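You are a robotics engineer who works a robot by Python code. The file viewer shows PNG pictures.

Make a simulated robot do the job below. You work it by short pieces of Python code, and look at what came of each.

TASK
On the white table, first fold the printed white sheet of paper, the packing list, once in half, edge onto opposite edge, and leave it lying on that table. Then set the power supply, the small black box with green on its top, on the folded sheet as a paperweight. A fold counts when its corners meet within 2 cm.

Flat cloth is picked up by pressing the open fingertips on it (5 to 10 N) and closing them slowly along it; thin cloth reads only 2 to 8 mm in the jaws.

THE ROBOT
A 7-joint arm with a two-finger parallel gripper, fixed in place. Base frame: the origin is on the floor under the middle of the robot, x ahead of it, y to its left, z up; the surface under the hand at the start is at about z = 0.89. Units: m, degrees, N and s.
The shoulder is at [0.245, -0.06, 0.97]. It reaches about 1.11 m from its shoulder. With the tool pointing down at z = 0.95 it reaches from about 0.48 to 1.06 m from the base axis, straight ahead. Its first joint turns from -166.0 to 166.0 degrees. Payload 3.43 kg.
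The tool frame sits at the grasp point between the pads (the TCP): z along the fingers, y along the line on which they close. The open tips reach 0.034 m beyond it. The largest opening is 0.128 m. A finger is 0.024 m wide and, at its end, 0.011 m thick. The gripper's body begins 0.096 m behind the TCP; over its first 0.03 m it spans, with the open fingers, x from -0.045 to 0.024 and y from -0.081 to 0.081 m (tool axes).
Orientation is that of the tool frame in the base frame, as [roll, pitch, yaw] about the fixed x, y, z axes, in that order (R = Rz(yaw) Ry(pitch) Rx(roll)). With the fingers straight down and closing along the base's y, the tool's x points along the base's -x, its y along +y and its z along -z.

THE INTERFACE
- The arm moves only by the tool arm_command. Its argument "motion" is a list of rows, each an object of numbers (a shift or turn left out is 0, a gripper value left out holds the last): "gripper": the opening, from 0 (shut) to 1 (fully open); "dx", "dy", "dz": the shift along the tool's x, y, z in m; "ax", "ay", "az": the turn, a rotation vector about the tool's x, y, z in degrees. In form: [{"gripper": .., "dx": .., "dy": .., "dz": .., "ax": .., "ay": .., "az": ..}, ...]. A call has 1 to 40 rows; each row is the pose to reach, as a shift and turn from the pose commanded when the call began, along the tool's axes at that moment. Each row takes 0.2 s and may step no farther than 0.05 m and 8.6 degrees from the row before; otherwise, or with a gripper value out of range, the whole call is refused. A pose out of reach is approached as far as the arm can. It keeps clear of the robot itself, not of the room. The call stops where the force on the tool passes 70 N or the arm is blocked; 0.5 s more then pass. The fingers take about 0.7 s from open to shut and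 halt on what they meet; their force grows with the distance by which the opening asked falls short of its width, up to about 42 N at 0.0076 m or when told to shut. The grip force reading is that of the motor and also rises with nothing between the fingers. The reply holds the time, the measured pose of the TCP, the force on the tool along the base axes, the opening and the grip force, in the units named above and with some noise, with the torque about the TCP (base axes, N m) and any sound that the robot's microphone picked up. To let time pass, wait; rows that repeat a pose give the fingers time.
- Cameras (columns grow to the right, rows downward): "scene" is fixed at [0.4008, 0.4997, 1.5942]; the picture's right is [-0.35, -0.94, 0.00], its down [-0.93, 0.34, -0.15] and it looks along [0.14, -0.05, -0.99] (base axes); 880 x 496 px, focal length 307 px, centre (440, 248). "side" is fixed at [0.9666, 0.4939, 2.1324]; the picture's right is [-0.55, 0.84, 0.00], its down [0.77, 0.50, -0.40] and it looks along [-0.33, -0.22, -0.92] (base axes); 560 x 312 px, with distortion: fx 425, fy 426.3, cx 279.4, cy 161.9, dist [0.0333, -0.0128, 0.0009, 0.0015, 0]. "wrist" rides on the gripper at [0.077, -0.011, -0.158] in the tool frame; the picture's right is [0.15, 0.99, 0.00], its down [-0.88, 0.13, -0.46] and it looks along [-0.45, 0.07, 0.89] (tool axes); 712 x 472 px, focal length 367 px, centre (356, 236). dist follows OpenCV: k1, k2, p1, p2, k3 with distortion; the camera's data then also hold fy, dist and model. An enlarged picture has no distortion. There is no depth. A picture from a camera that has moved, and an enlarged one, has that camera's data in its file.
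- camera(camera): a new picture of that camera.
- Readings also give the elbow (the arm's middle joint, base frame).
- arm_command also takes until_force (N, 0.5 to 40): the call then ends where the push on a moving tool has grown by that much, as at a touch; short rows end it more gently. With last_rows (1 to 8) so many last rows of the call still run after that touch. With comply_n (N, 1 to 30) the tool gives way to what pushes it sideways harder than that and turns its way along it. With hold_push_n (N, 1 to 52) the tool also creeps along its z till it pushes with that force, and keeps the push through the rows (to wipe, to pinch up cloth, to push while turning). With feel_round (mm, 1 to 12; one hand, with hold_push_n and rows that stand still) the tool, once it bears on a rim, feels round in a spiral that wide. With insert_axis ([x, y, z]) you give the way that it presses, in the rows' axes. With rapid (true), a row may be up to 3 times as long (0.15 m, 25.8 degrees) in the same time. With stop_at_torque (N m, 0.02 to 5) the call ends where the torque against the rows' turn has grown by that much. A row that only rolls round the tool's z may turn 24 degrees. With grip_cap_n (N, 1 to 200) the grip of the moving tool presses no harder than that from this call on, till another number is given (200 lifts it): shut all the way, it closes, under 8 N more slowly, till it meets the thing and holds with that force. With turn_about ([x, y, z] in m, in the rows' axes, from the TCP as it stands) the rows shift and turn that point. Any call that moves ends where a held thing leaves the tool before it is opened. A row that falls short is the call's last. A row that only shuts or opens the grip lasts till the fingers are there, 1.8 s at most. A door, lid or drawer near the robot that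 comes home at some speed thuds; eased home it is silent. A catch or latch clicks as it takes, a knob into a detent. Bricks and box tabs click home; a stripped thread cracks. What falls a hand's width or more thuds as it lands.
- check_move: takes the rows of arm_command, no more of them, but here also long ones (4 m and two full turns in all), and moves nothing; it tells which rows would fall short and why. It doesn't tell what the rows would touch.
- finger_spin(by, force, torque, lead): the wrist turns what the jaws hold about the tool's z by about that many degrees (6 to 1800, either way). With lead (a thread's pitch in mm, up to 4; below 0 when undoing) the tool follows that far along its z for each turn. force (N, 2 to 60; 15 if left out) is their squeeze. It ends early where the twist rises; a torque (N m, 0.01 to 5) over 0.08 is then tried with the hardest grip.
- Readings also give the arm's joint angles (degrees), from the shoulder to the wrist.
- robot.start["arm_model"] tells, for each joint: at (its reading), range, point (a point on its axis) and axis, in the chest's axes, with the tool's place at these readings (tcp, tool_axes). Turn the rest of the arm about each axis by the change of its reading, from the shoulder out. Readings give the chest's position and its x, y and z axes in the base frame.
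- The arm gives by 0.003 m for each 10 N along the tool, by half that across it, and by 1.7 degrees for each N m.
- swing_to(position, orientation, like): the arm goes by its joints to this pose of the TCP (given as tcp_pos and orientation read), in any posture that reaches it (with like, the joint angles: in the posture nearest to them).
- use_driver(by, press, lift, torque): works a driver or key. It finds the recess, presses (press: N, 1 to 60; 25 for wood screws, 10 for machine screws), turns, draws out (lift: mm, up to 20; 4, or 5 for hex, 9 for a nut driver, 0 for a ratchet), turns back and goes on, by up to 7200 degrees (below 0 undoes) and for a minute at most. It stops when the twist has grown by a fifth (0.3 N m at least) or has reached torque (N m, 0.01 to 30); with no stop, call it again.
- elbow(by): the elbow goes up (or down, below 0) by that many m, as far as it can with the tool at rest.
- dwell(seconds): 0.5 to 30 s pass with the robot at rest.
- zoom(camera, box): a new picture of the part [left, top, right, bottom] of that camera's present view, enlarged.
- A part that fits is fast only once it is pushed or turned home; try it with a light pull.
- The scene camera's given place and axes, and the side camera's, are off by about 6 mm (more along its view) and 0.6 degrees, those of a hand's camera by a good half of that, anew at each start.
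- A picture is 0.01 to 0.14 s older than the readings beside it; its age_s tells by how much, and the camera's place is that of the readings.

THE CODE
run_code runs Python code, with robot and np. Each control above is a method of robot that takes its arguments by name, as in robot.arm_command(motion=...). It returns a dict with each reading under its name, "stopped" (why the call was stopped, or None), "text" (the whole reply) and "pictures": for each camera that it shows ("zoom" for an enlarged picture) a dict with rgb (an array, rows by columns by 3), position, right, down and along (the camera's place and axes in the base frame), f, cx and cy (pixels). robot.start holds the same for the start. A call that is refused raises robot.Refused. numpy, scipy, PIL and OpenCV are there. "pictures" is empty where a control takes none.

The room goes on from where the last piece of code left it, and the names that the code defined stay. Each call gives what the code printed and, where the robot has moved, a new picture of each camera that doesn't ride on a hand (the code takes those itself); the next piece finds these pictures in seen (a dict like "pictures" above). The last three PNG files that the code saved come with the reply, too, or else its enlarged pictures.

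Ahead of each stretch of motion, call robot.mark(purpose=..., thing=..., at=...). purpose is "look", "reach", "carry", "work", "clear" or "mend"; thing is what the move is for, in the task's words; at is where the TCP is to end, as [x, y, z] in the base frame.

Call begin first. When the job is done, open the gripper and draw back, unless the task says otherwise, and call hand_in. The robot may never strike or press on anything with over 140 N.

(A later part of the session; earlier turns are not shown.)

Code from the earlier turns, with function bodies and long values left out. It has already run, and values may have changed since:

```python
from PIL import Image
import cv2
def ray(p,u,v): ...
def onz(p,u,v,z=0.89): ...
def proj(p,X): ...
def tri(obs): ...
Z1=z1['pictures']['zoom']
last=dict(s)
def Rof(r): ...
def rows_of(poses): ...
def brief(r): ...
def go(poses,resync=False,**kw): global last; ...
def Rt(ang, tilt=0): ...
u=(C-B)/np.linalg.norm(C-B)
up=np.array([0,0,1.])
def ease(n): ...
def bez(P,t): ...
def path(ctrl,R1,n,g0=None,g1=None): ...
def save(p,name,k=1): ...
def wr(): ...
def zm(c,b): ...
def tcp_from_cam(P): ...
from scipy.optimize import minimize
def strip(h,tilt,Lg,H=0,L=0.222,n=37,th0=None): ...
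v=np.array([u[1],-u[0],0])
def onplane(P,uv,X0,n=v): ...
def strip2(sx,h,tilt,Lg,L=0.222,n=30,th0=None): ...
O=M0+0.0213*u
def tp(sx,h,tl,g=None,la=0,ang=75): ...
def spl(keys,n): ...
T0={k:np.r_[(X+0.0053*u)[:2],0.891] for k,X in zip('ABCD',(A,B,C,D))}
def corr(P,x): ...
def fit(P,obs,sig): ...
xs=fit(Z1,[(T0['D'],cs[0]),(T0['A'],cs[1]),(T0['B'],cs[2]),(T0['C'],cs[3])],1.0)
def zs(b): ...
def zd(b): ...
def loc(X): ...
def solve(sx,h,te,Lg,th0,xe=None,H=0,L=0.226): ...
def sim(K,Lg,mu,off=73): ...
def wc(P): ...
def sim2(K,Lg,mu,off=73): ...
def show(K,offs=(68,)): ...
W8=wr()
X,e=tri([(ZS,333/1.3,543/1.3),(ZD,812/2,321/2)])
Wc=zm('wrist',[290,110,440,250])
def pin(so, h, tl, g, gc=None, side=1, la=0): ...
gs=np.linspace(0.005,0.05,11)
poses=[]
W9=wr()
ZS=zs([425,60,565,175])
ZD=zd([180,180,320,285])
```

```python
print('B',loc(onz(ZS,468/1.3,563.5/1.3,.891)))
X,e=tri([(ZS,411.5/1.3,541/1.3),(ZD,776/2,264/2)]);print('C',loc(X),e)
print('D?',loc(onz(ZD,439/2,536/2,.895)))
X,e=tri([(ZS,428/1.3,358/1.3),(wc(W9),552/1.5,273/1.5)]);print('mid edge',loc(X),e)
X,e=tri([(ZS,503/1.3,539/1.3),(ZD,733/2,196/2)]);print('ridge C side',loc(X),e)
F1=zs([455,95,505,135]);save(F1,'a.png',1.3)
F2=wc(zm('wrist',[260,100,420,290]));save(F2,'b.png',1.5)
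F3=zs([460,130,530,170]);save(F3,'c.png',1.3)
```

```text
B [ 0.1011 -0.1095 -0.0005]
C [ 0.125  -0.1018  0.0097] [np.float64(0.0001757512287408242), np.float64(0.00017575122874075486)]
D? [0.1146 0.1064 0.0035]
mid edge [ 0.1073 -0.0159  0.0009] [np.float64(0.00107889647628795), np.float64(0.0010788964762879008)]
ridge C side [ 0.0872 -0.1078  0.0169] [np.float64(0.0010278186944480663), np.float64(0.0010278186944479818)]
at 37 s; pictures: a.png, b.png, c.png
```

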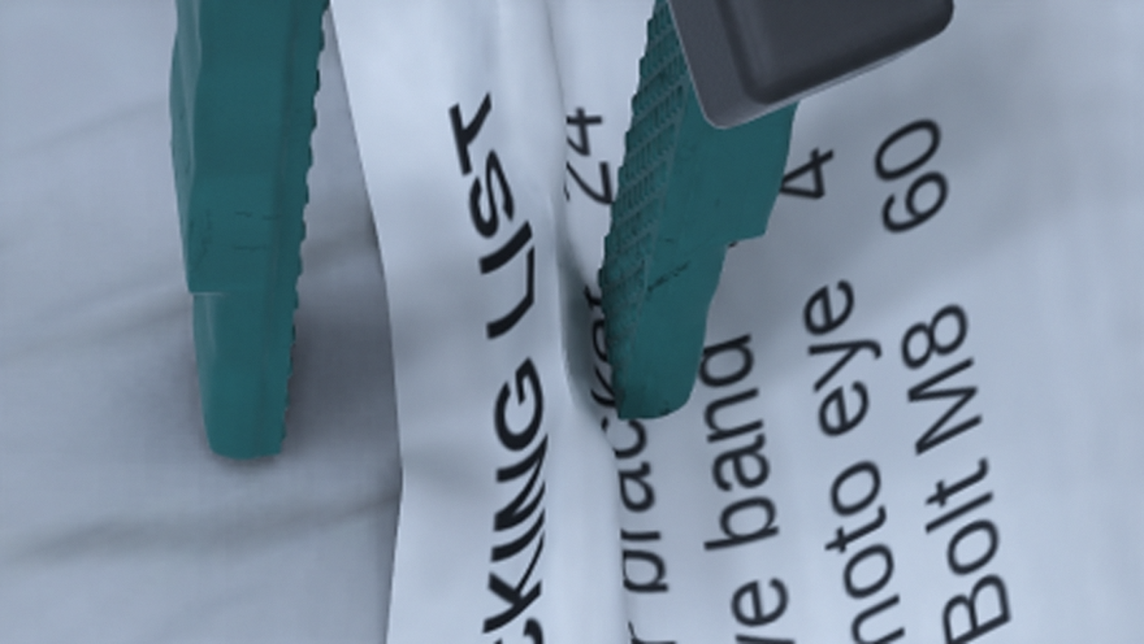

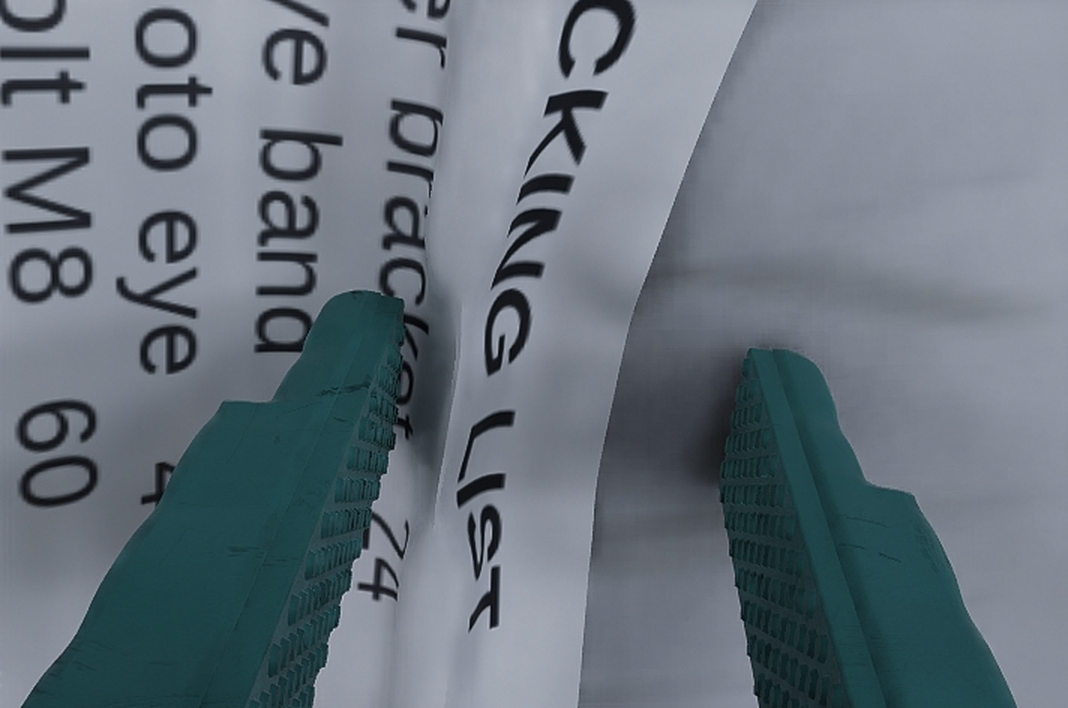

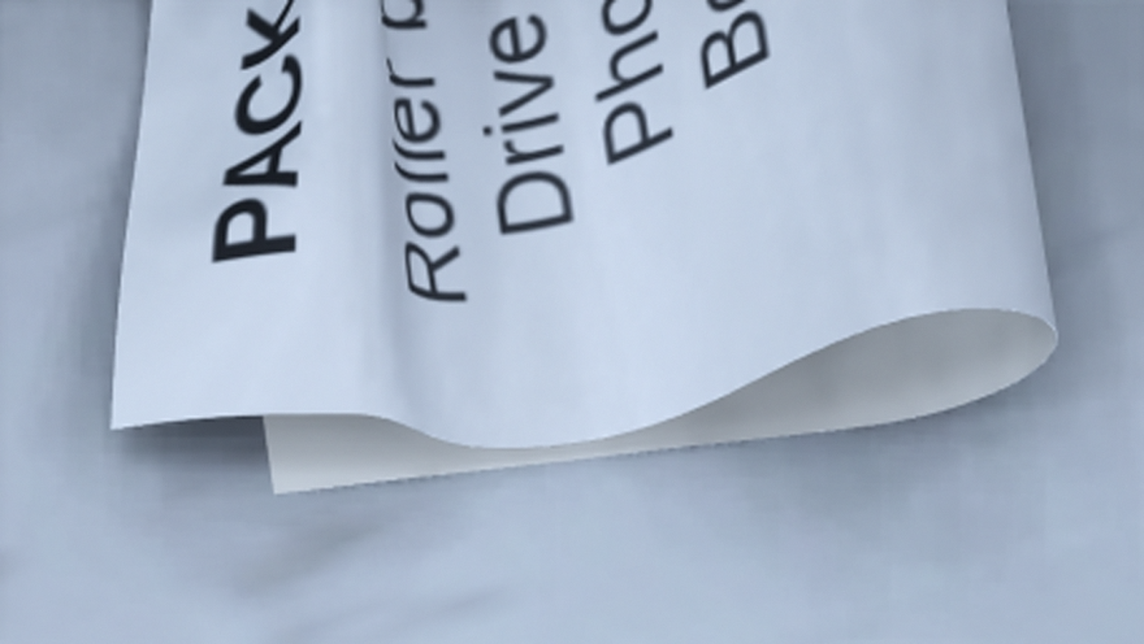

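```python
Bn=onz(F3,274/1.3,493/1.3,.891);B2=onz(F3,780/1.3,436/1.3,.891)
d_=(Bn-B2)/np.linalg.norm(Bn-B2);n_=np.cross(d_,up);print(loc(Bn),loc(B2))
prof=np.array([loc(onplane(F3,np.array(uv)/1.3,Bn,n_)) for uv in [(850,428),(930,414),(1000,391),(1040,366),(1057,340),(1045,321),(1010,311),(970,308),(920,316),(860,334),(800,361),(740,391),(680,416),(600,439),(520,447),(450,440),(400,422),(360,414),(260,415),(112,429)]])
print(prof)
F4=zs([425,60,565,175])
```

```text
[ 0.1009 -0.1097 -0.0005] [ 0.0256 -0.1081 -0.0005]
[[ 0.0151 -0.1079 -0.0005]
 [ 0.0036 -0.1076  0.0013]
 [-0.0054 -0.1074  0.0065]
 [-0.0095 -0.1073  0.0135]
 [-0.0098 -0.1073  0.0216]
 [-0.0063 -0.1074  0.0282]
 [-0.0001 -0.1075  0.0327]
 [ 0.0062 -0.1077  0.0351]
 [ 0.0131 -0.1078  0.0344]
 [ 0.0208 -0.108   0.0308]
 [ 0.0279 -0.1081  0.0242]
 [ 0.035  -0.1083  0.0165]
 [ 0.0426 -0.1085  0.0103]
 [ 0.0535 -0.1087  0.0055]
 [ 0.0653 -0.109   0.0059]
 [ 0.0764 -0.1092  0.011 ]
 [ 0.0848 -0.1094  0.0189]
 [ 0.0912 -0.1095  0.023 ]
 [ 0.1059 -0.1098  0.0264]
 [ 0.1272 -0.1103  0.0272]]
at 37 s; pictures: 080_zoom.png
```

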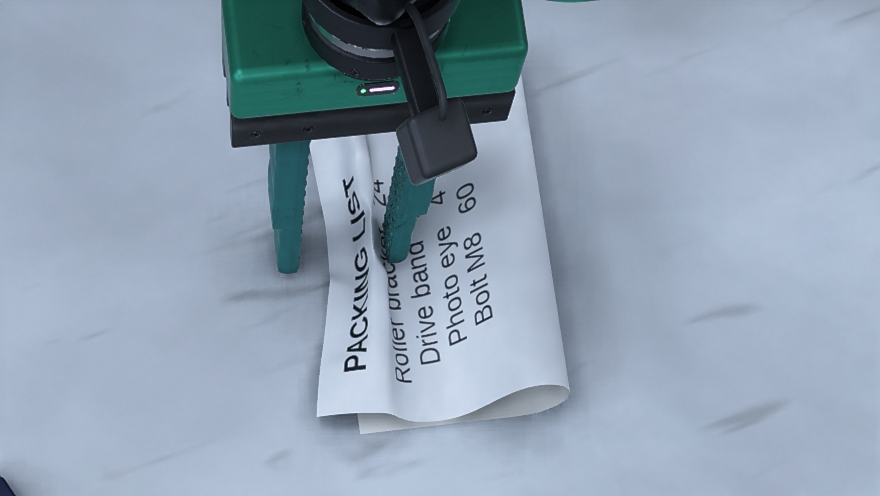

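```python
def full(Lg,hold=None,rest=None,th0=None,n=28):
    # whole sheet from the lower edge (s=0) round to the top edge; hold=(node,s,h)
    L=0.2794;ds=L/n;Bs=Lg**3;k=2e4;kh=2e3
    rest=np.zeros(n-1) if rest is None else rest
    def f(th):
        x=np.cumsum(np.cos(th))*ds;z=np.cumsum(np.sin(th))*ds
        d=np.diff(th)-rest;pen=np.minimum(z,0)
        E=Bs/(2*ds)*(d@d)+ds*z.sum()+k*ds*(pen@pen)/2
        gz=ds+k*ds*pen;gx=np.zeros(n)
        if hold:
            i,sx,h=hold;ex=x[i]-sx;ez=z[i]-h;E+=kh*(ex*ex+ez*ez)/2;gx[i]+=kh*ex;gz[i]+=kh*ez
        Gz=np.cumsum(gz[::-1])[::-1];Gx=np.cumsum(gx[::-1])[::-1]
        g=Bs/ds*(np.r_[0,d]-np.r_[d,0])+Gz*np.cos(th)*ds-Gx*np.sin(th)*ds
        return E*1e2,g*1e2
    if th0 is None:th0=np.interp(np.arange(n),[9,18],[np.pi,0])
    th=minimize(f,th0,jac=True,method='BFGS',options=dict(maxiter=3000,gtol=1e-7)).x
    x=np.cumsum(np.cos(th))*ds;z=np.cumsum(np.sin(th))*ds
    F=(kh*(x[hold[0]]-hold[1]),kh*(z[hold[0]]-hold[2])) if hold else None
    return x,z,F,th
rest=np.zeros(27);rest[23]=-np.radians(50);rest[21]=np.radians(15)
ims=[]
for Lg in (0.05,0.065):
  row=[]
  for sx in (-0.04,-0.07):
    im=np.full((250,440,3),255,np.uint8);th=None
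    for h in (0.005,0.015,0.025,0.035,0.05,0.065):
        x,z,F,th=full(Lg,(20,sx,h),rest,th);print(Lg,sx,h,np.round(F,3),'edge',round(x[-1],3),round(z[-1],3))
        cv2.polylines(im,[np.c_[(np.r_[0,x]+0.16)*2000,240-np.r_[0,z]*2000].astype(np.int32)],False,(255,0,0),1,cv2.LINE_AA)
    row.append(im)
  ims.append(np.hstack(row))
Image.fromarray(np.vstack(ims)).save('a.png')
for Lg in (0.04,0.05,0.06,0.07):
    th=np.r_[np.full(14,np.pi),np.full(14,0.1)];out=[]
    for a in (140,120,100,80,60,40,20,0):
        rs=np.zeros(27);rs[13]=-np.radians(a);x,z,F,th=full(Lg,None,rs,th);out.append((a,round(float(x[-1]),3),round(float(z[-1]),3)))
    print(Lg,out)
```

```text
0.05 -0.04 0.005 [0.035 0.105] edge 0.028 -0.0
0.05 -0.04 0.015 [0.017 0.08 ] edge 0.026 -0.0
0.05 -0.04 0.025 [0.001 0.05 ] edge 0.022 -0.0
0.05 -0.04 0.035 [-0.009  0.016] edge 0.016 -0.0
0.05 -0.04 0.05 [-0.02 -0.06] edge -0.001 -0.0
0.05 -0.04 0.065 [-0.026 -0.089] edge 0.003 0.019
0.05 -0.07 0.005 [0.06  0.175] edge -0.002 -0.0
0.05 -0.07 0.015 [0.033 0.138] edge -0.004 -0.0
0.05 -0.07 0.025 [0.012 0.097] edge -0.008 -0.0
0.05 -0.07 0.035 [-0.002  0.05 ] edge -0.015 -0.0
0.05 -0.07 0.05 [-0.013 -0.05 ] edge -0.031 0.0
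0.05 -0.07 0.065 [-0.023 -0.077] edge -0.023 0.024
0.065 -0.04 0.005 [0.101 0.333] edge 0.028 -0.001
0.065 -0.04 0.015 [0.067 0.28 ] edge 0.026 -0.001
0.065 -0.04 0.025 [0.04 0.22] edge 0.022 -0.0
0.065 -0.04 0.035 [0.018 0.149] edge 0.015 -0.0
0.065 -0.04 0.05 [-0.001  0.013] edge 0.002 0.002
0.065 -0.04 0.065 [-0.021 -0.014] edge 0.01 0.026
0.065 -0.07 0.005 [0.155 0.475] edge -0.002 -0.001
0.065 -0.07 0.015 [0.1   0.398] edge -0.004 -0.001
0.065 -0.07 0.025 [0.059 0.313] edge -0.008 -0.0
0.065 -0.07 0.035 [0.03  0.214] edge -0.015 -0.0
0.065 -0.07 0.05 [0.003 0.066] edge -0.023 0.008
0.065 -0.07 0.065 [-0.024  0.022] edge -0.014 0.035
0.04 [(140, -0.0, -0.0), (120, -0.001, -0.0), (100, -0.001, -0.0), (80, -0.002, -0.0), (60, -0.003, -0.0), (40, -0.004, -0.0), (20, -0.005, -0.0), (0, -0.09, -0.0)]
0.05 [(140, -0.0, -0.0), (120, -0.001, -0.0), (100, -0.002, -0.0), (80, -0.003, -0.0), (60, -0.006, -0.0), (40, -0.011, -0.0), (20, -0.019, -0.0), (0, -0.038, -0.0)]
0.06 [(140, -0.0, -0.0), (120, -0.001, -0.0), (100, -0.003, -0.0), (80, -0.005, -0.0), (60, -0.008, -0.0), (40, -0.011, -0.0), (20, -0.279, -0.0), (0, -0.279, -0.0)]
0.07 [(140, -0.001, -0.0), (120, -0.002, -0.0), (100, -0.004, -0.0), (80, -0.006, -0.0), (60, -0.276, -0.0), (40, -0.278, -0.0), (20, -0.279, -0.0), (0, -0.279, -0.0)]
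at 37 s; pictures: a.png
```

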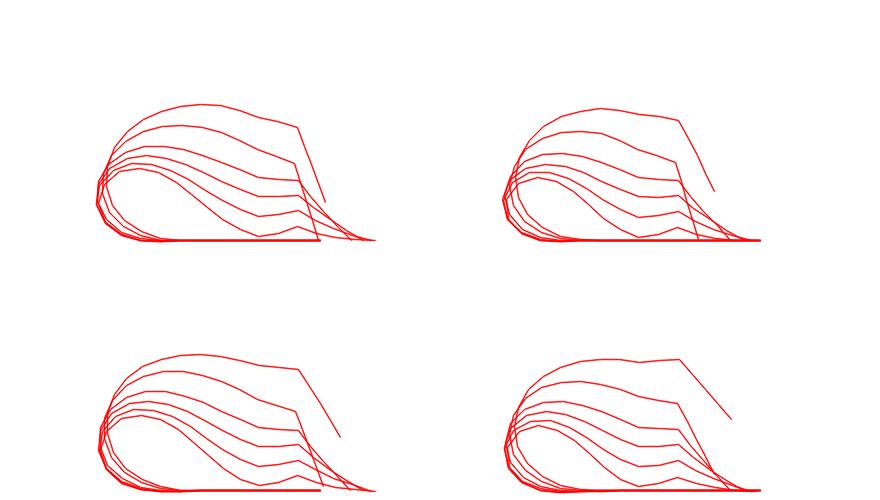

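```python
def inner(si,h,tl,g,gc=None,la=0):
    # pose by the inner fingertip's heel (9 mm outside its pad face)
    R=Rt(75,tl);return (O+u*si+v*la+up*h-R.apply([0,-g/2-0.009,0.034]),R,g if gc is None else gc)
K=spl([(0.0635,-0.004,-0.5,0.05),(0.0625,0.008,2,0.05),(0.050,0.014,11,0.05),(0.0345,0.013,20,0.05)],13)
poses=[inner(*k) for k in K]
robot.mark(purpose='mend',thing='packing list',at=poses[-1][0].tolist())
r=go(poses)
def looks():
    global WW,ZS,ZD
    WW=wc(wr());save(WW,'a.png',1.5)
    ZS=zs([425,60,565,175]);save(ZS,'b.png',1.3)
    ZD=zd([170,170,310,275]);save(ZD,'c.png',2)
looks()
```

```text
{'time_s': 40.0, 'tcp_pos': [0.7644, 0.2391, 0.9481], 'orientation': [160.0, 0.3, 164.9], 'force': [0.1, 0.2, 0.2], 'ft_torque': [-0.02, 0.01, -0.01], 'opening': 0.0499, 'grasp_force': 0.0, 'joint angles': [-5.8, 18.4, 20.3, 108.0, -11.2, 40.4, 47.6], 'stopped': None}
["joints allow a turn about the tool's z of: [130.0, -220.0]"]
at 40 s; pictures: scene, side, a.png, b.png, c.png
```

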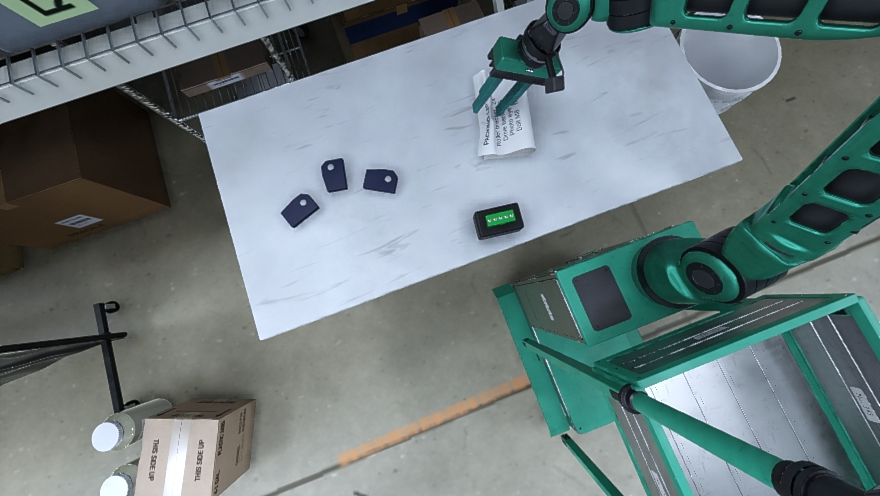

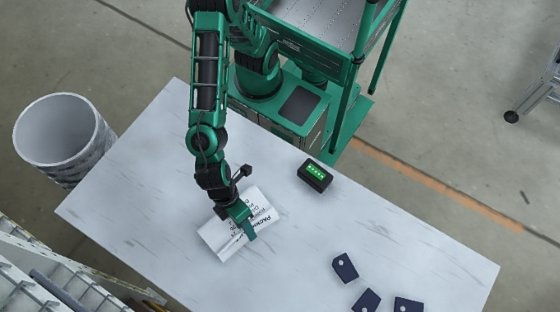

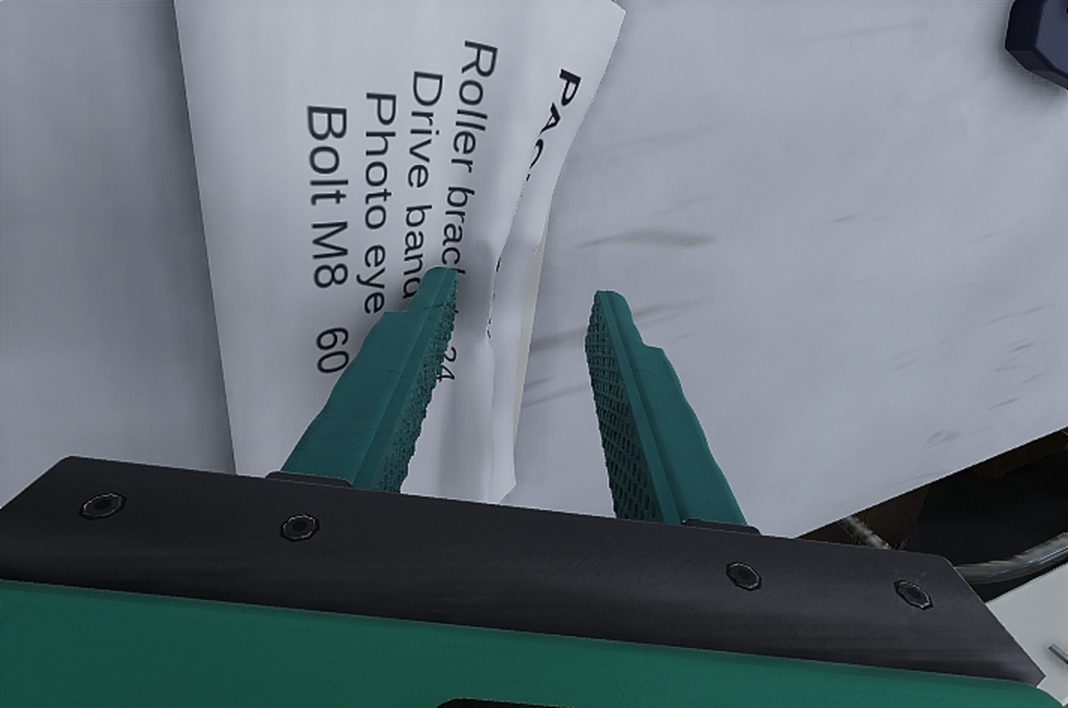

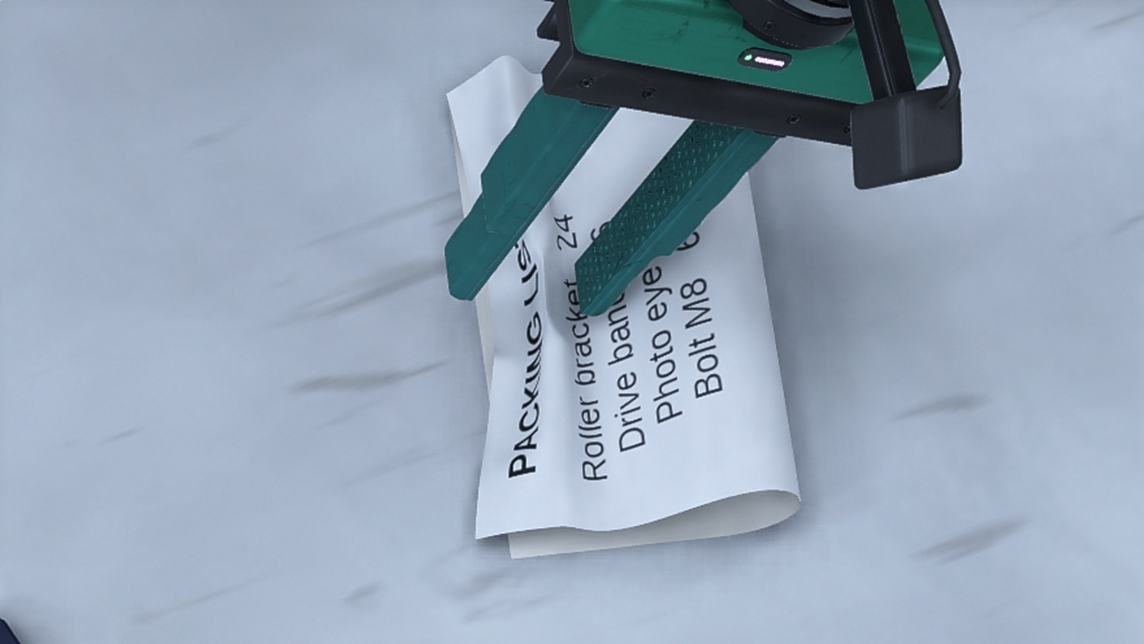

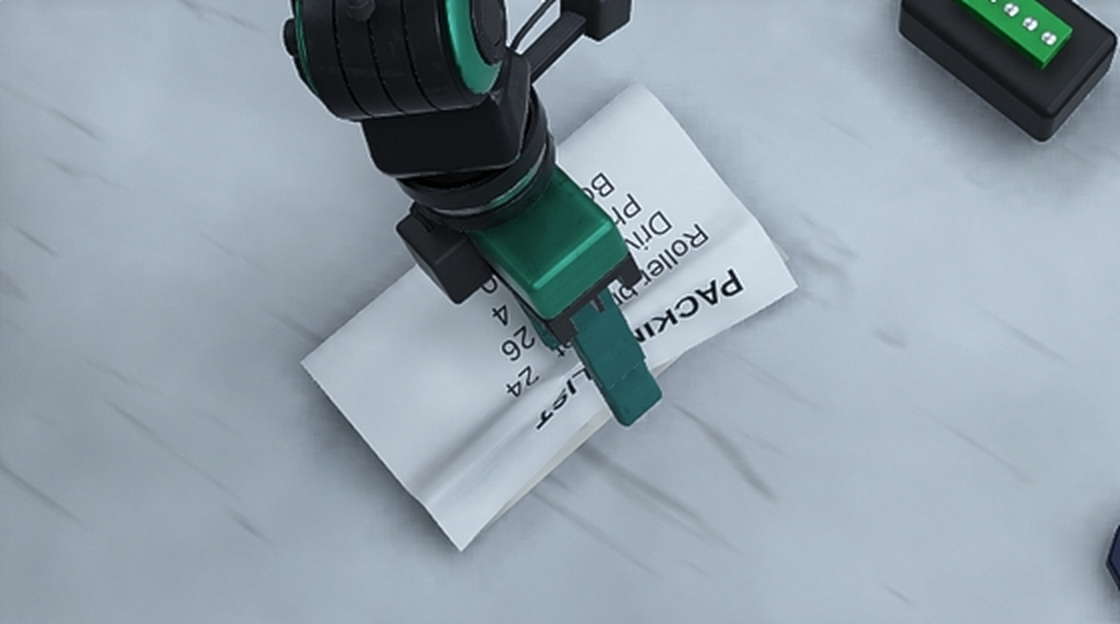

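```python
print('B',loc(onz(ZS,512/1.3,558/1.3,.891)),loc(onz(ZS,455/1.3,160/1.3,.891)),loc(onz(ZD,789/2,258/2,.891)))
X,e=tri([(ZS,475/1.3,539/1.3),(ZD,798/2,286/2)]);print('C',loc(X),e)
X,e=tri([(ZS,446/1.3,95/1.3),(ZD,461/2,551/2)]);print('D',loc(X),e)
X,e=tri([(ZS,494/1.3,358/1.3),(WW,534/1.5,255/1.5)]);print('mid edge',loc(X),e)
X,e=tri([(ZS,548/1.3,305/1.3),(WW,496/1.5,270/1.5)]);print('apex',loc(X),e)
# material marks: distance from the top edge on the flat sheet
Z1c=corr(Z1,xs)
def mat(uv):X=onz(Z1c,*uv,.891);return round((T0['C']-X)@u,4),round((X-(T0['C']+T0['D'])/2)@v,4)
print('B of Bolt',mat((392,329)),'D of Drive',mat((341,349)),'R',mat((317,366)),'P',mat((266,369)))
for nm,a,b in [('B',(709,388),(328,120)),('D',(631,440),(428,84)),('R',(595,470),(480,55)),('P',(522,466),(569,82))]:
    X,e=tri([(ZS,a[0]/1.3,a[1]/1.3),(WW,b[0]/1.5,b[1]/1.5)]);print(nm,loc(X),np.round(e,4))
save(zs([465,100,515,140]),'a.png',1.3)
```

```text
B [ 0.0822 -0.1088 -0.0005] [ 0.0858  0.0783 -0.0005] [ 0.0822 -0.1088 -0.0005]
C [ 0.0976 -0.1014  0.0052] [np.float64(0.0002583243991961458), np.float64(0.0002583243991962278)]
D [0.0868 0.1068 0.004 ] [np.float64(0.00027418017598159584), np.float64(0.00027418017598160847)]
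mid edge [ 0.0789 -0.0133 -0.0047] [np.float64(0.0011739773001971402), np.float64(0.0011739773001970856)]
apex [ 0.057  -0.0108  0.0199] [np.float64(0.0033949330561534197), np.float64(0.003394933056153369)]
B of Bolt (np.float64(0.1079), np.float64(-0.0591)) D of Drive (np.float64(0.0721), np.float64(-0.0701)) R (np.float64(0.0549), np.float64(-0.0807)) P (np.float64(0.0204), np.float64(-0.0795))
B [-0.0008 -0.0598  0.0344] [0.0012 0.0012]
D [ 0.0288 -0.0708  0.0169] [0.0017 0.0017]
R [ 0.0448 -0.081   0.0138] [0.0015 0.0015]
P [ 0.0754 -0.0773  0.0153] [0.0017 0.0017]
at 40 s; pictures: a.png
```

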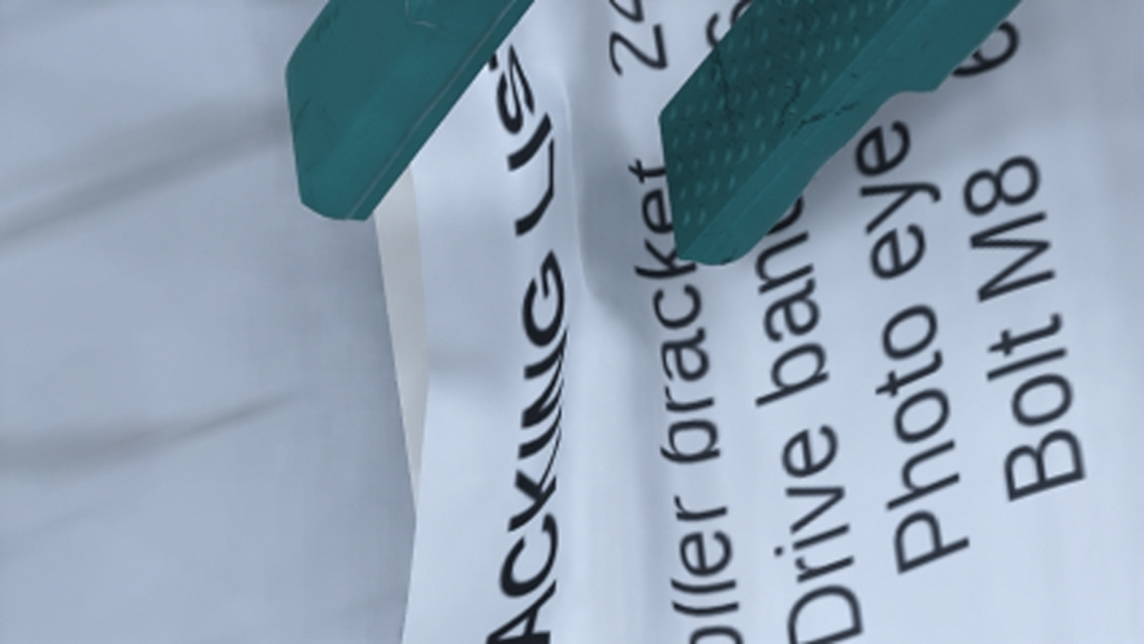

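```python
K=spl([(0.0345,0.013,20,0.05),(0.032,0.026,22,0.046),(0.024,0.029,26,0.041),(0.015,0.029,30,0.036)],9)
gq=[0.05,0.0465,0.0465,0.043,0.043,0.0395,0.0395,0.036,0.036]
poses=[inner(*k,gc=g) for k,g in zip(K,gq)]
robot.mark(purpose='mend',thing='packing list',at=poses[-1][0].tolist())
r=go(poses);looks()
```

```text
{'time_s': 42.1, 'tcp_pos': [0.7565, 0.2069, 0.9629], 'orientation': [149.9, 0.3, 164.7], 'force': [0.0, -0.3, 0.4], 'ft_torque': [0.02, -0.02, -0.01], 'opening': 0.0358, 'grasp_force': 0.0, 'joint angles': [3.5, 14.5, 19.8, 114.8, -24.3, 32.2, 46.6], 'stopped': None}
["joints allow a turn about the tool's z of: [130.0, -220.0]"]
at 42 s; pictures: scene, side, a.png, b.png, c.png
```

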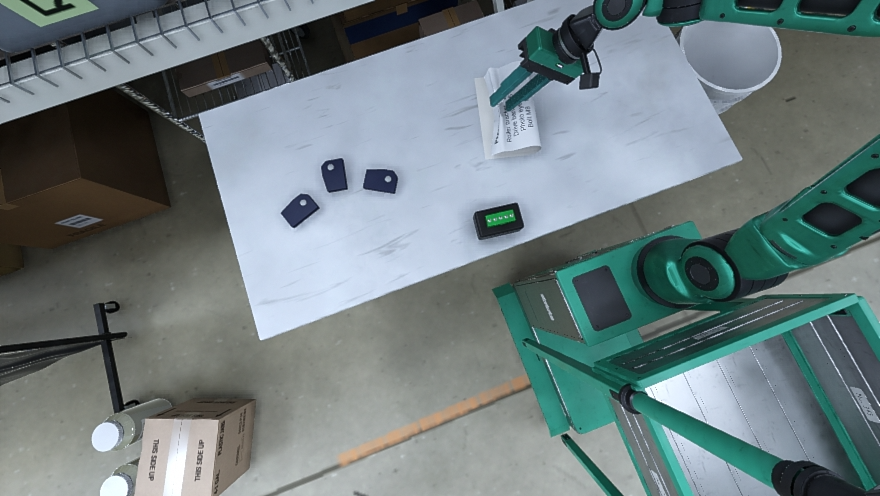

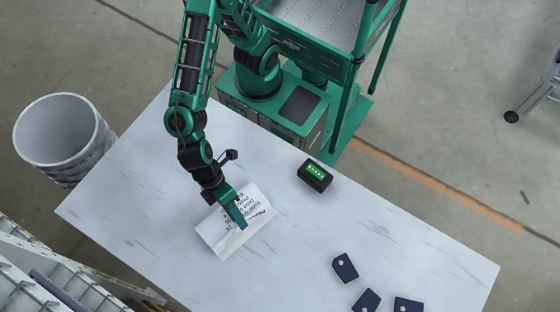

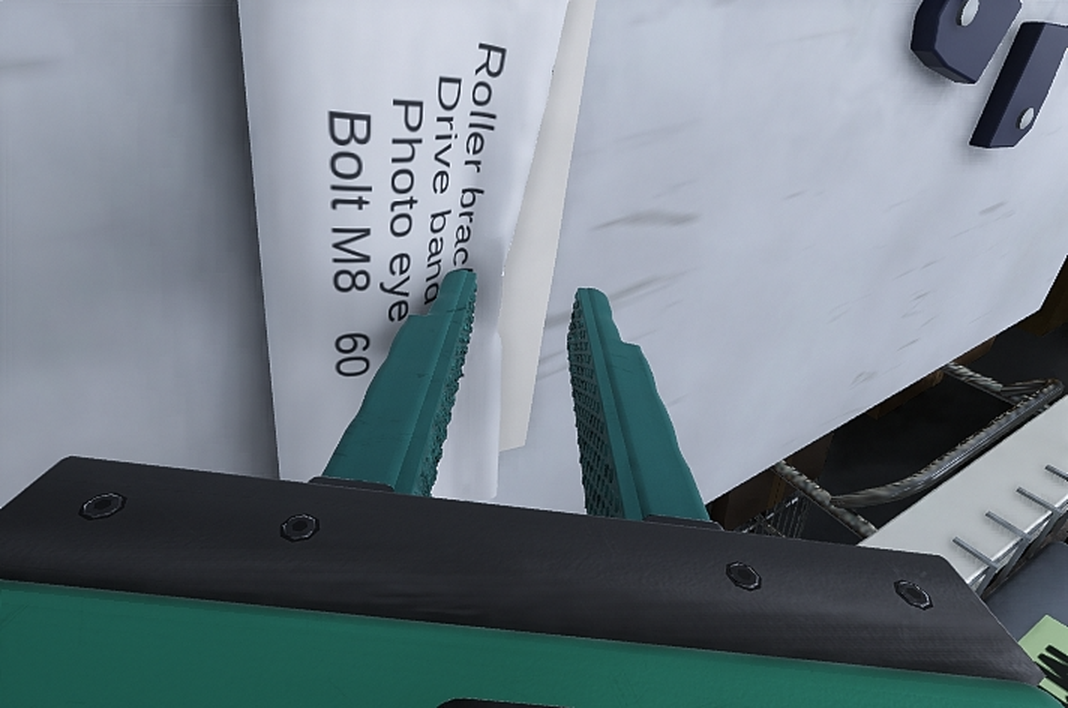

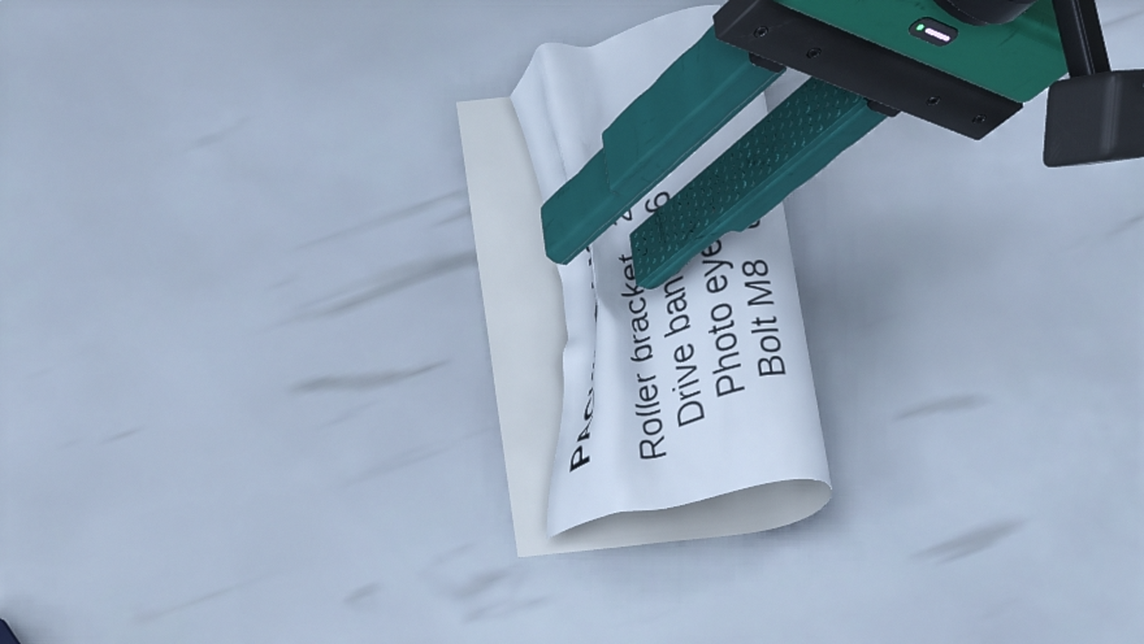

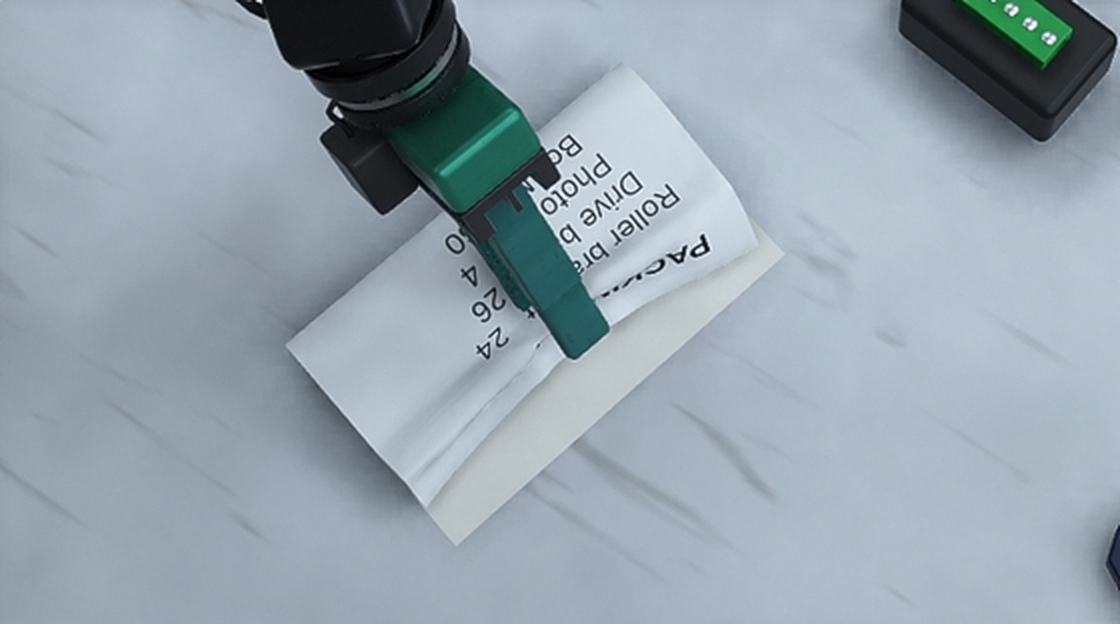

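```python
print('B',loc(onz(ZS,518/1.3,557/1.3,.891)),'A',loc(onz(ZS,456/1.3,102/1.3,.891)))
K=spl([(0.015,0.029,30,0.036),(0.0135,0.017,38,0.029),(0.012,0.005,44,0.023),(0.0115,-0.0025,47,0.019)],12)
gq=[0.036,0.0326,0.0326,0.0292,0.0292,0.0258,0.0258,0.0224,0.0224,0.019,0.019,0.019]
poses=[inner(*k,gc=g) for k,g in zip(K,gq)]
robot.mark(purpose='work',thing='packing list',at=poses[-1][0].tolist())
r=go(poses);looks()
```

```text
B [ 0.0796 -0.1086 -0.0005] A [ 0.0822  0.1064 -0.0005]
{'time_s': 44.8, 'tcp_pos': [0.7522, 0.1861, 0.9287], 'orientation': [132.8, 0.2, 164.8], 'force': [-0.5, -0.4, 8.4], 'ft_torque': [0.14, 0.02, 0.03], 'opening': 0.0179, 'grasp_force': 0.0, 'joint angles': [13.1, 19.5, 17.6, 124.9, -39.8, 14.0, 35.3], 'stopped': None}
["joints allow a turn about the tool's z of: [140.0, -200.0]"]
at 45 s; pictures: scene, side, a.png, b.png, c.png
```

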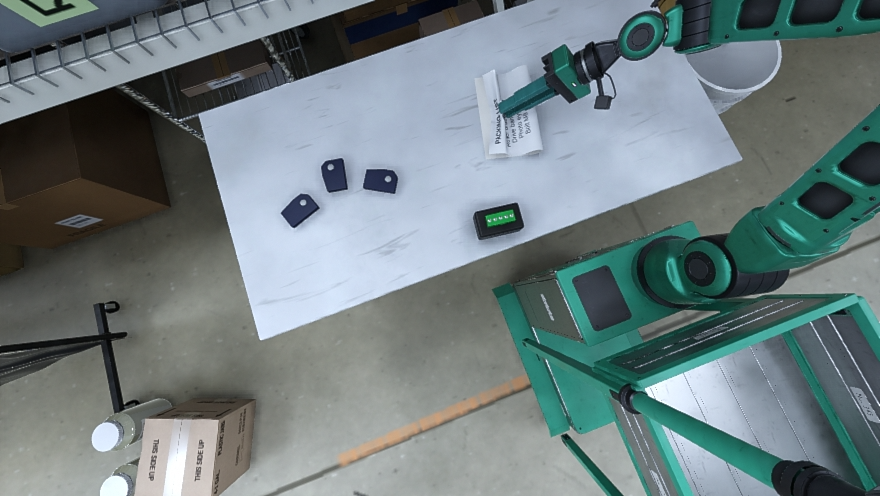

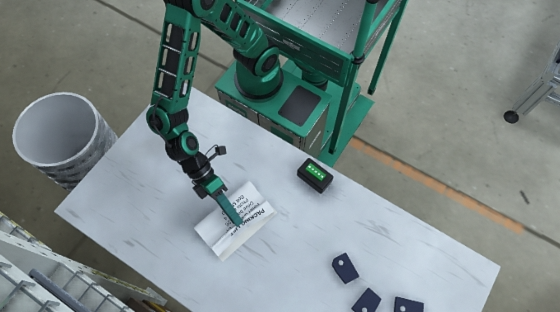

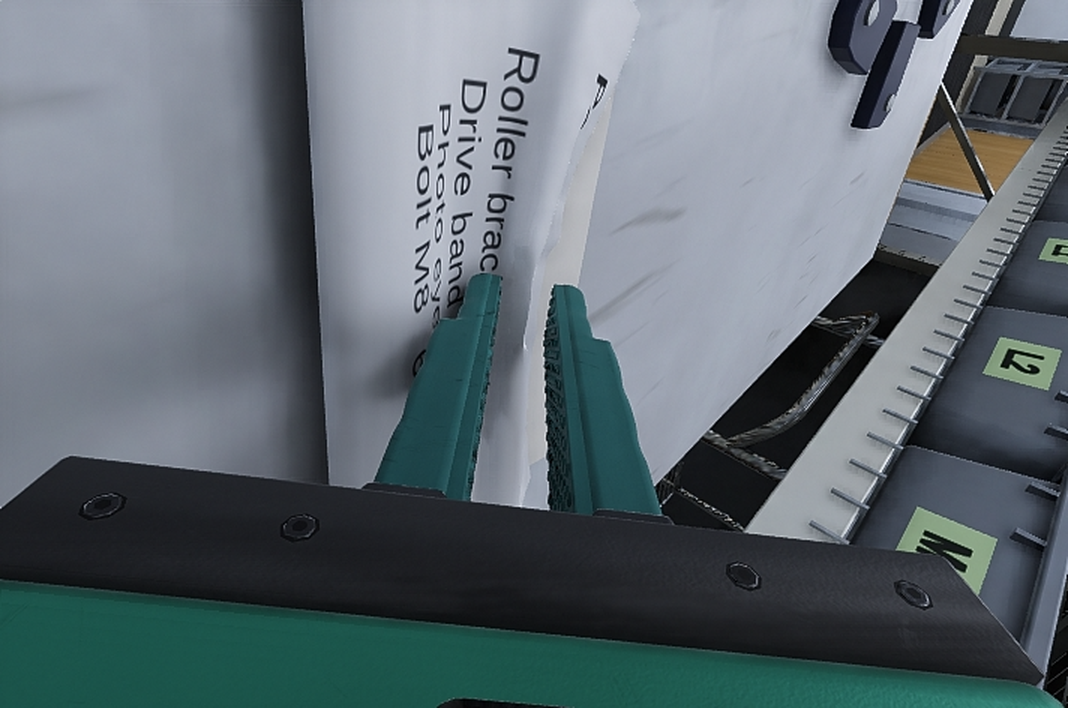

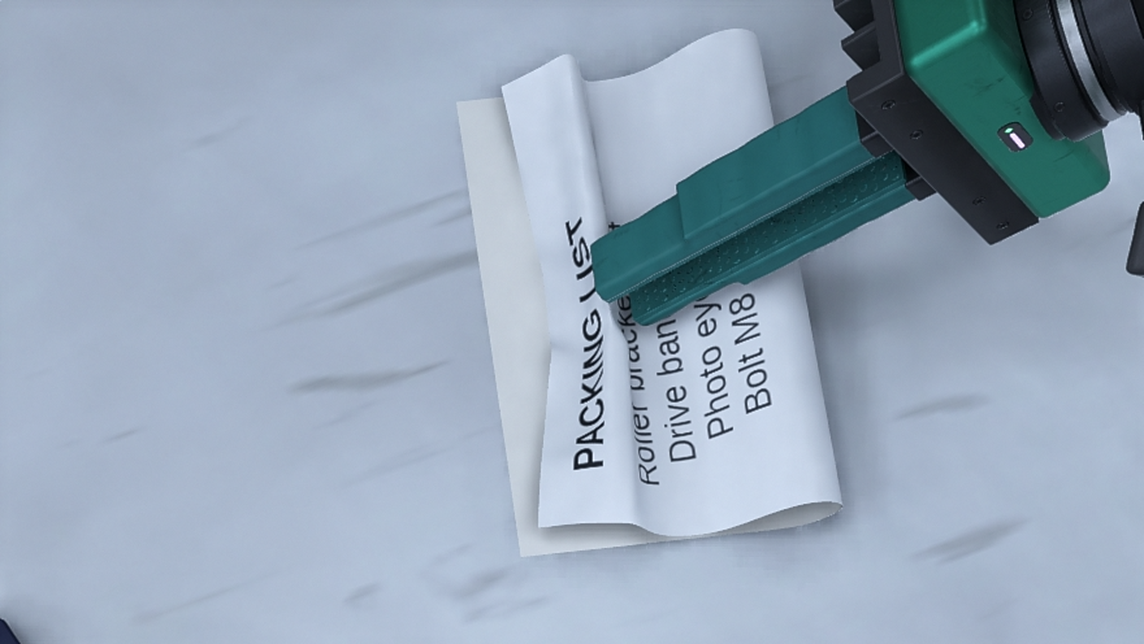

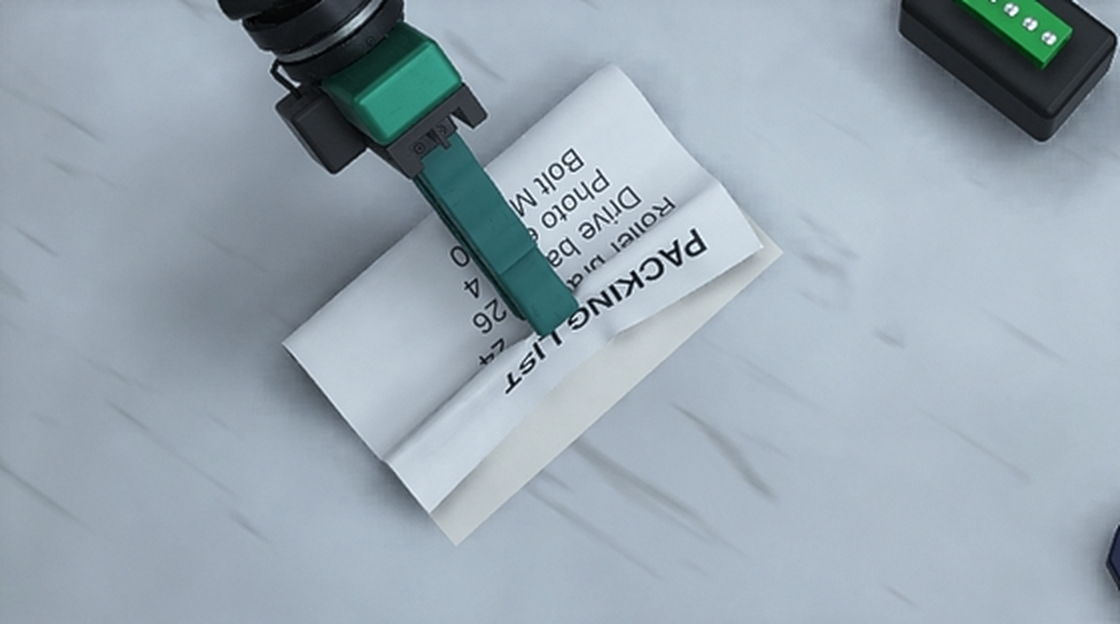

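```python
F1=zs([475,100,520,135]);F2=zd([222,208,258,236]);F3=wc(zm('wrist',[290,140,400,260]))
Rm=Rof(last);pm=np.array(last['tcp_pos']);g=last['opening']
for nm,y in (('heel',-g/2-0.009),('in',-g/2),('out',g/2),('outheel',g/2+0.009)):print(nm,loc(pm+Rm.apply([0,y,0.034])))
def ov(P,name,k,pts):
    im=P['rgb'].copy()
    for X,c in pts:cv2.circle(im,tuple(int(round(a)) for a in proj(P,X)),2,c,-1)
    save({'rgb':im},name,k)
pts=[(pm+Rm.apply([0.012,y,0.034]),(255,0,0)) for y in(-g/2,g/2)]
pts+=[(O+u*sx+up*h-0.012*v,c) for sx,h,c in[(0.031,0.018,(255,255,0)),(0.031,0.012,(0,255,0)),(0.036,0.018,(0,0,255))]]
ov(F1,'a.png',1.3,pts);ov(F2,'b.png',2,pts);ov(F3,'c.png',1.5,pts)
X,e=tri([(ZS,538/1.3,527/1.3),(ZD,763/2,246/2)]);print('C',loc(X),e)
X,e=tri([(ZS,501/1.3,86/1.3),(ZD,430/2,515/2)]);print('D',loc(X),e)
X,e=tri([(ZS,551/1.3,345/1.3),(ZD,612/2,337/2)]);print('mid',loc(X),e)
print('B',loc(onz(ZS,521/1.3,556/1.3,.891)),'A',loc(onz(ZS,457/1.3,102/1.3,.891)))
```

```text
heel [ 0.0124 -0.0005  0.0009]
in [ 0.0185 -0.0005  0.0075]
out [ 0.0307 -0.0005  0.0207]
outheel [ 0.0368 -0.0005  0.0273]
C [ 0.0716 -0.1011  0.0106] [np.float64(0.000285722277622232), np.float64(0.000285722277622243)]
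D [0.0632 0.1072 0.0059] [np.float64(0.00032308120205796196), np.float64(0.00032308120205803916)]
mid [ 0.0547 -0.0154  0.003 ] [np.float64(0.0002306985591781819), np.float64(0.00023069855917802123)]
B [ 0.0783 -0.1083 -0.0005] A [ 0.0818  0.1063 -0.0005]
at 45 s; pictures: a.png, b.png, c.png
```

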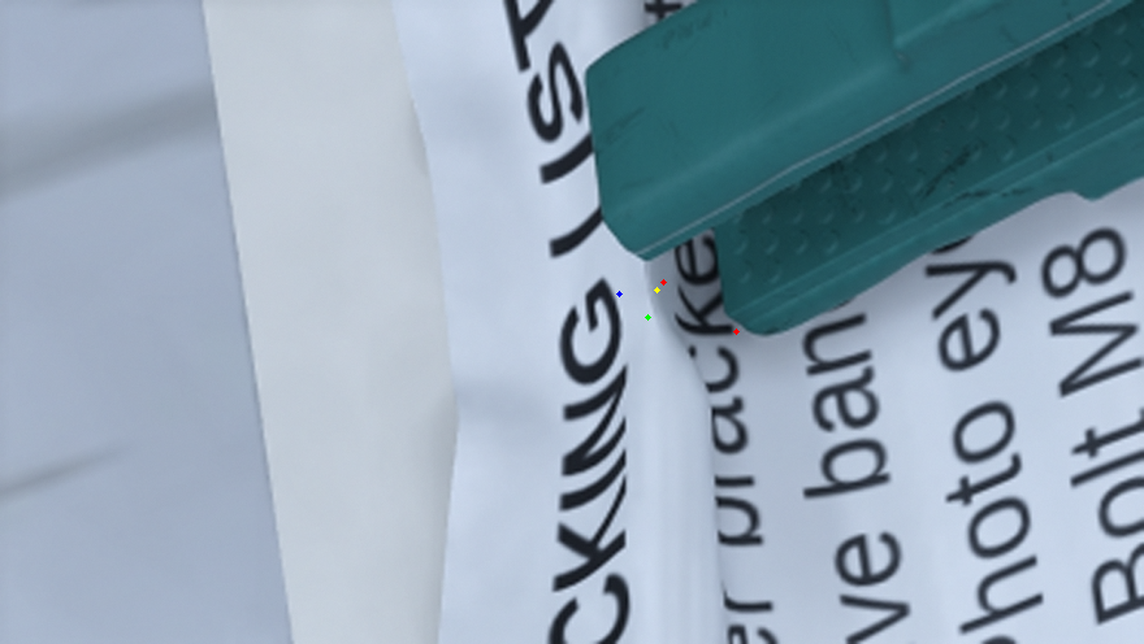

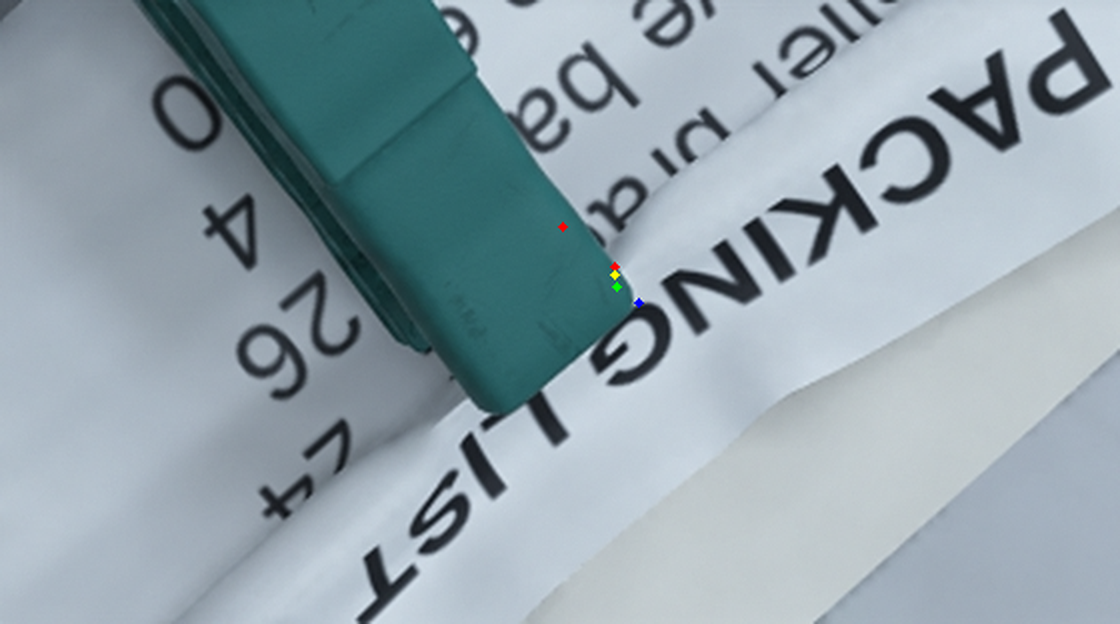

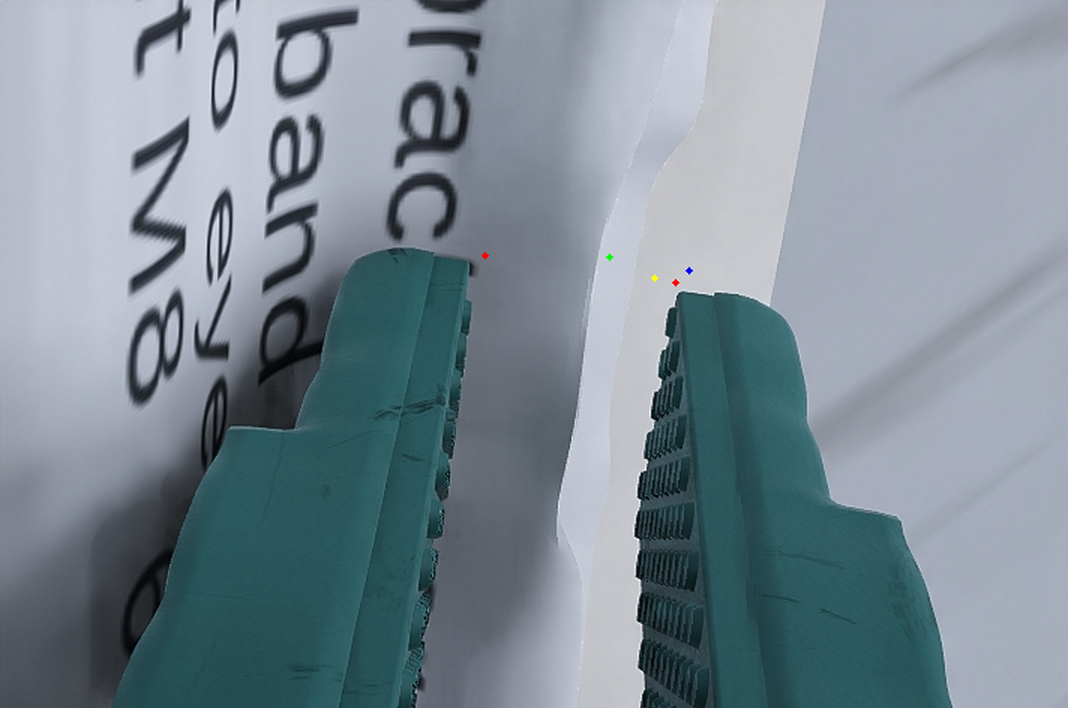

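```python
tl=[47,46.5,45,42,38,33,28,23,18,13,8,4,1,0]
ga=[0.019,0.016,0.0135,0.0135,0.0135,0.0135,0.015,0.017,0.018,0.0205,0.022,0.024,0.024,0.024]
gq=[0.0135,0.0135,0.0135,0.0135,0.0135,0.017,0.017,0.017,0.0205,0.0205,0.024,0.024,0.024,0.024]
hh=np.interp(tl,[0,20,47],[-0.0035,-0.0025,-0.0025])
poses=[inner(0.0115,h,t,a,gc=q) for t,a,q,h in zip(tl,ga,gq,hh)]
robot.mark(purpose='work',thing='packing list',at=poses[-1][0].tolist())
r=go(poses);looks()
```

```text
{'time_s': 48.5, 'tcp_pos': [0.7607, 0.2176, 0.9239], 'orientation': [179.9, 0.0, 165.0], 'force': [-2.4, -1.3, 6.8], 'ft_torque': [-0.05, 0.03, -0.02], 'opening': 0.0244, 'grasp_force': 0.4, 'joint angles': [-19.6, 23.0, 14.4, 100.9, 10.7, 55.6, 38.8], 'stopped': None}
["joints allow a turn about the tool's z of: [150.0, -240.0]"]
at 49 s; pictures: scene, side, a.png, b.png, c.png
```

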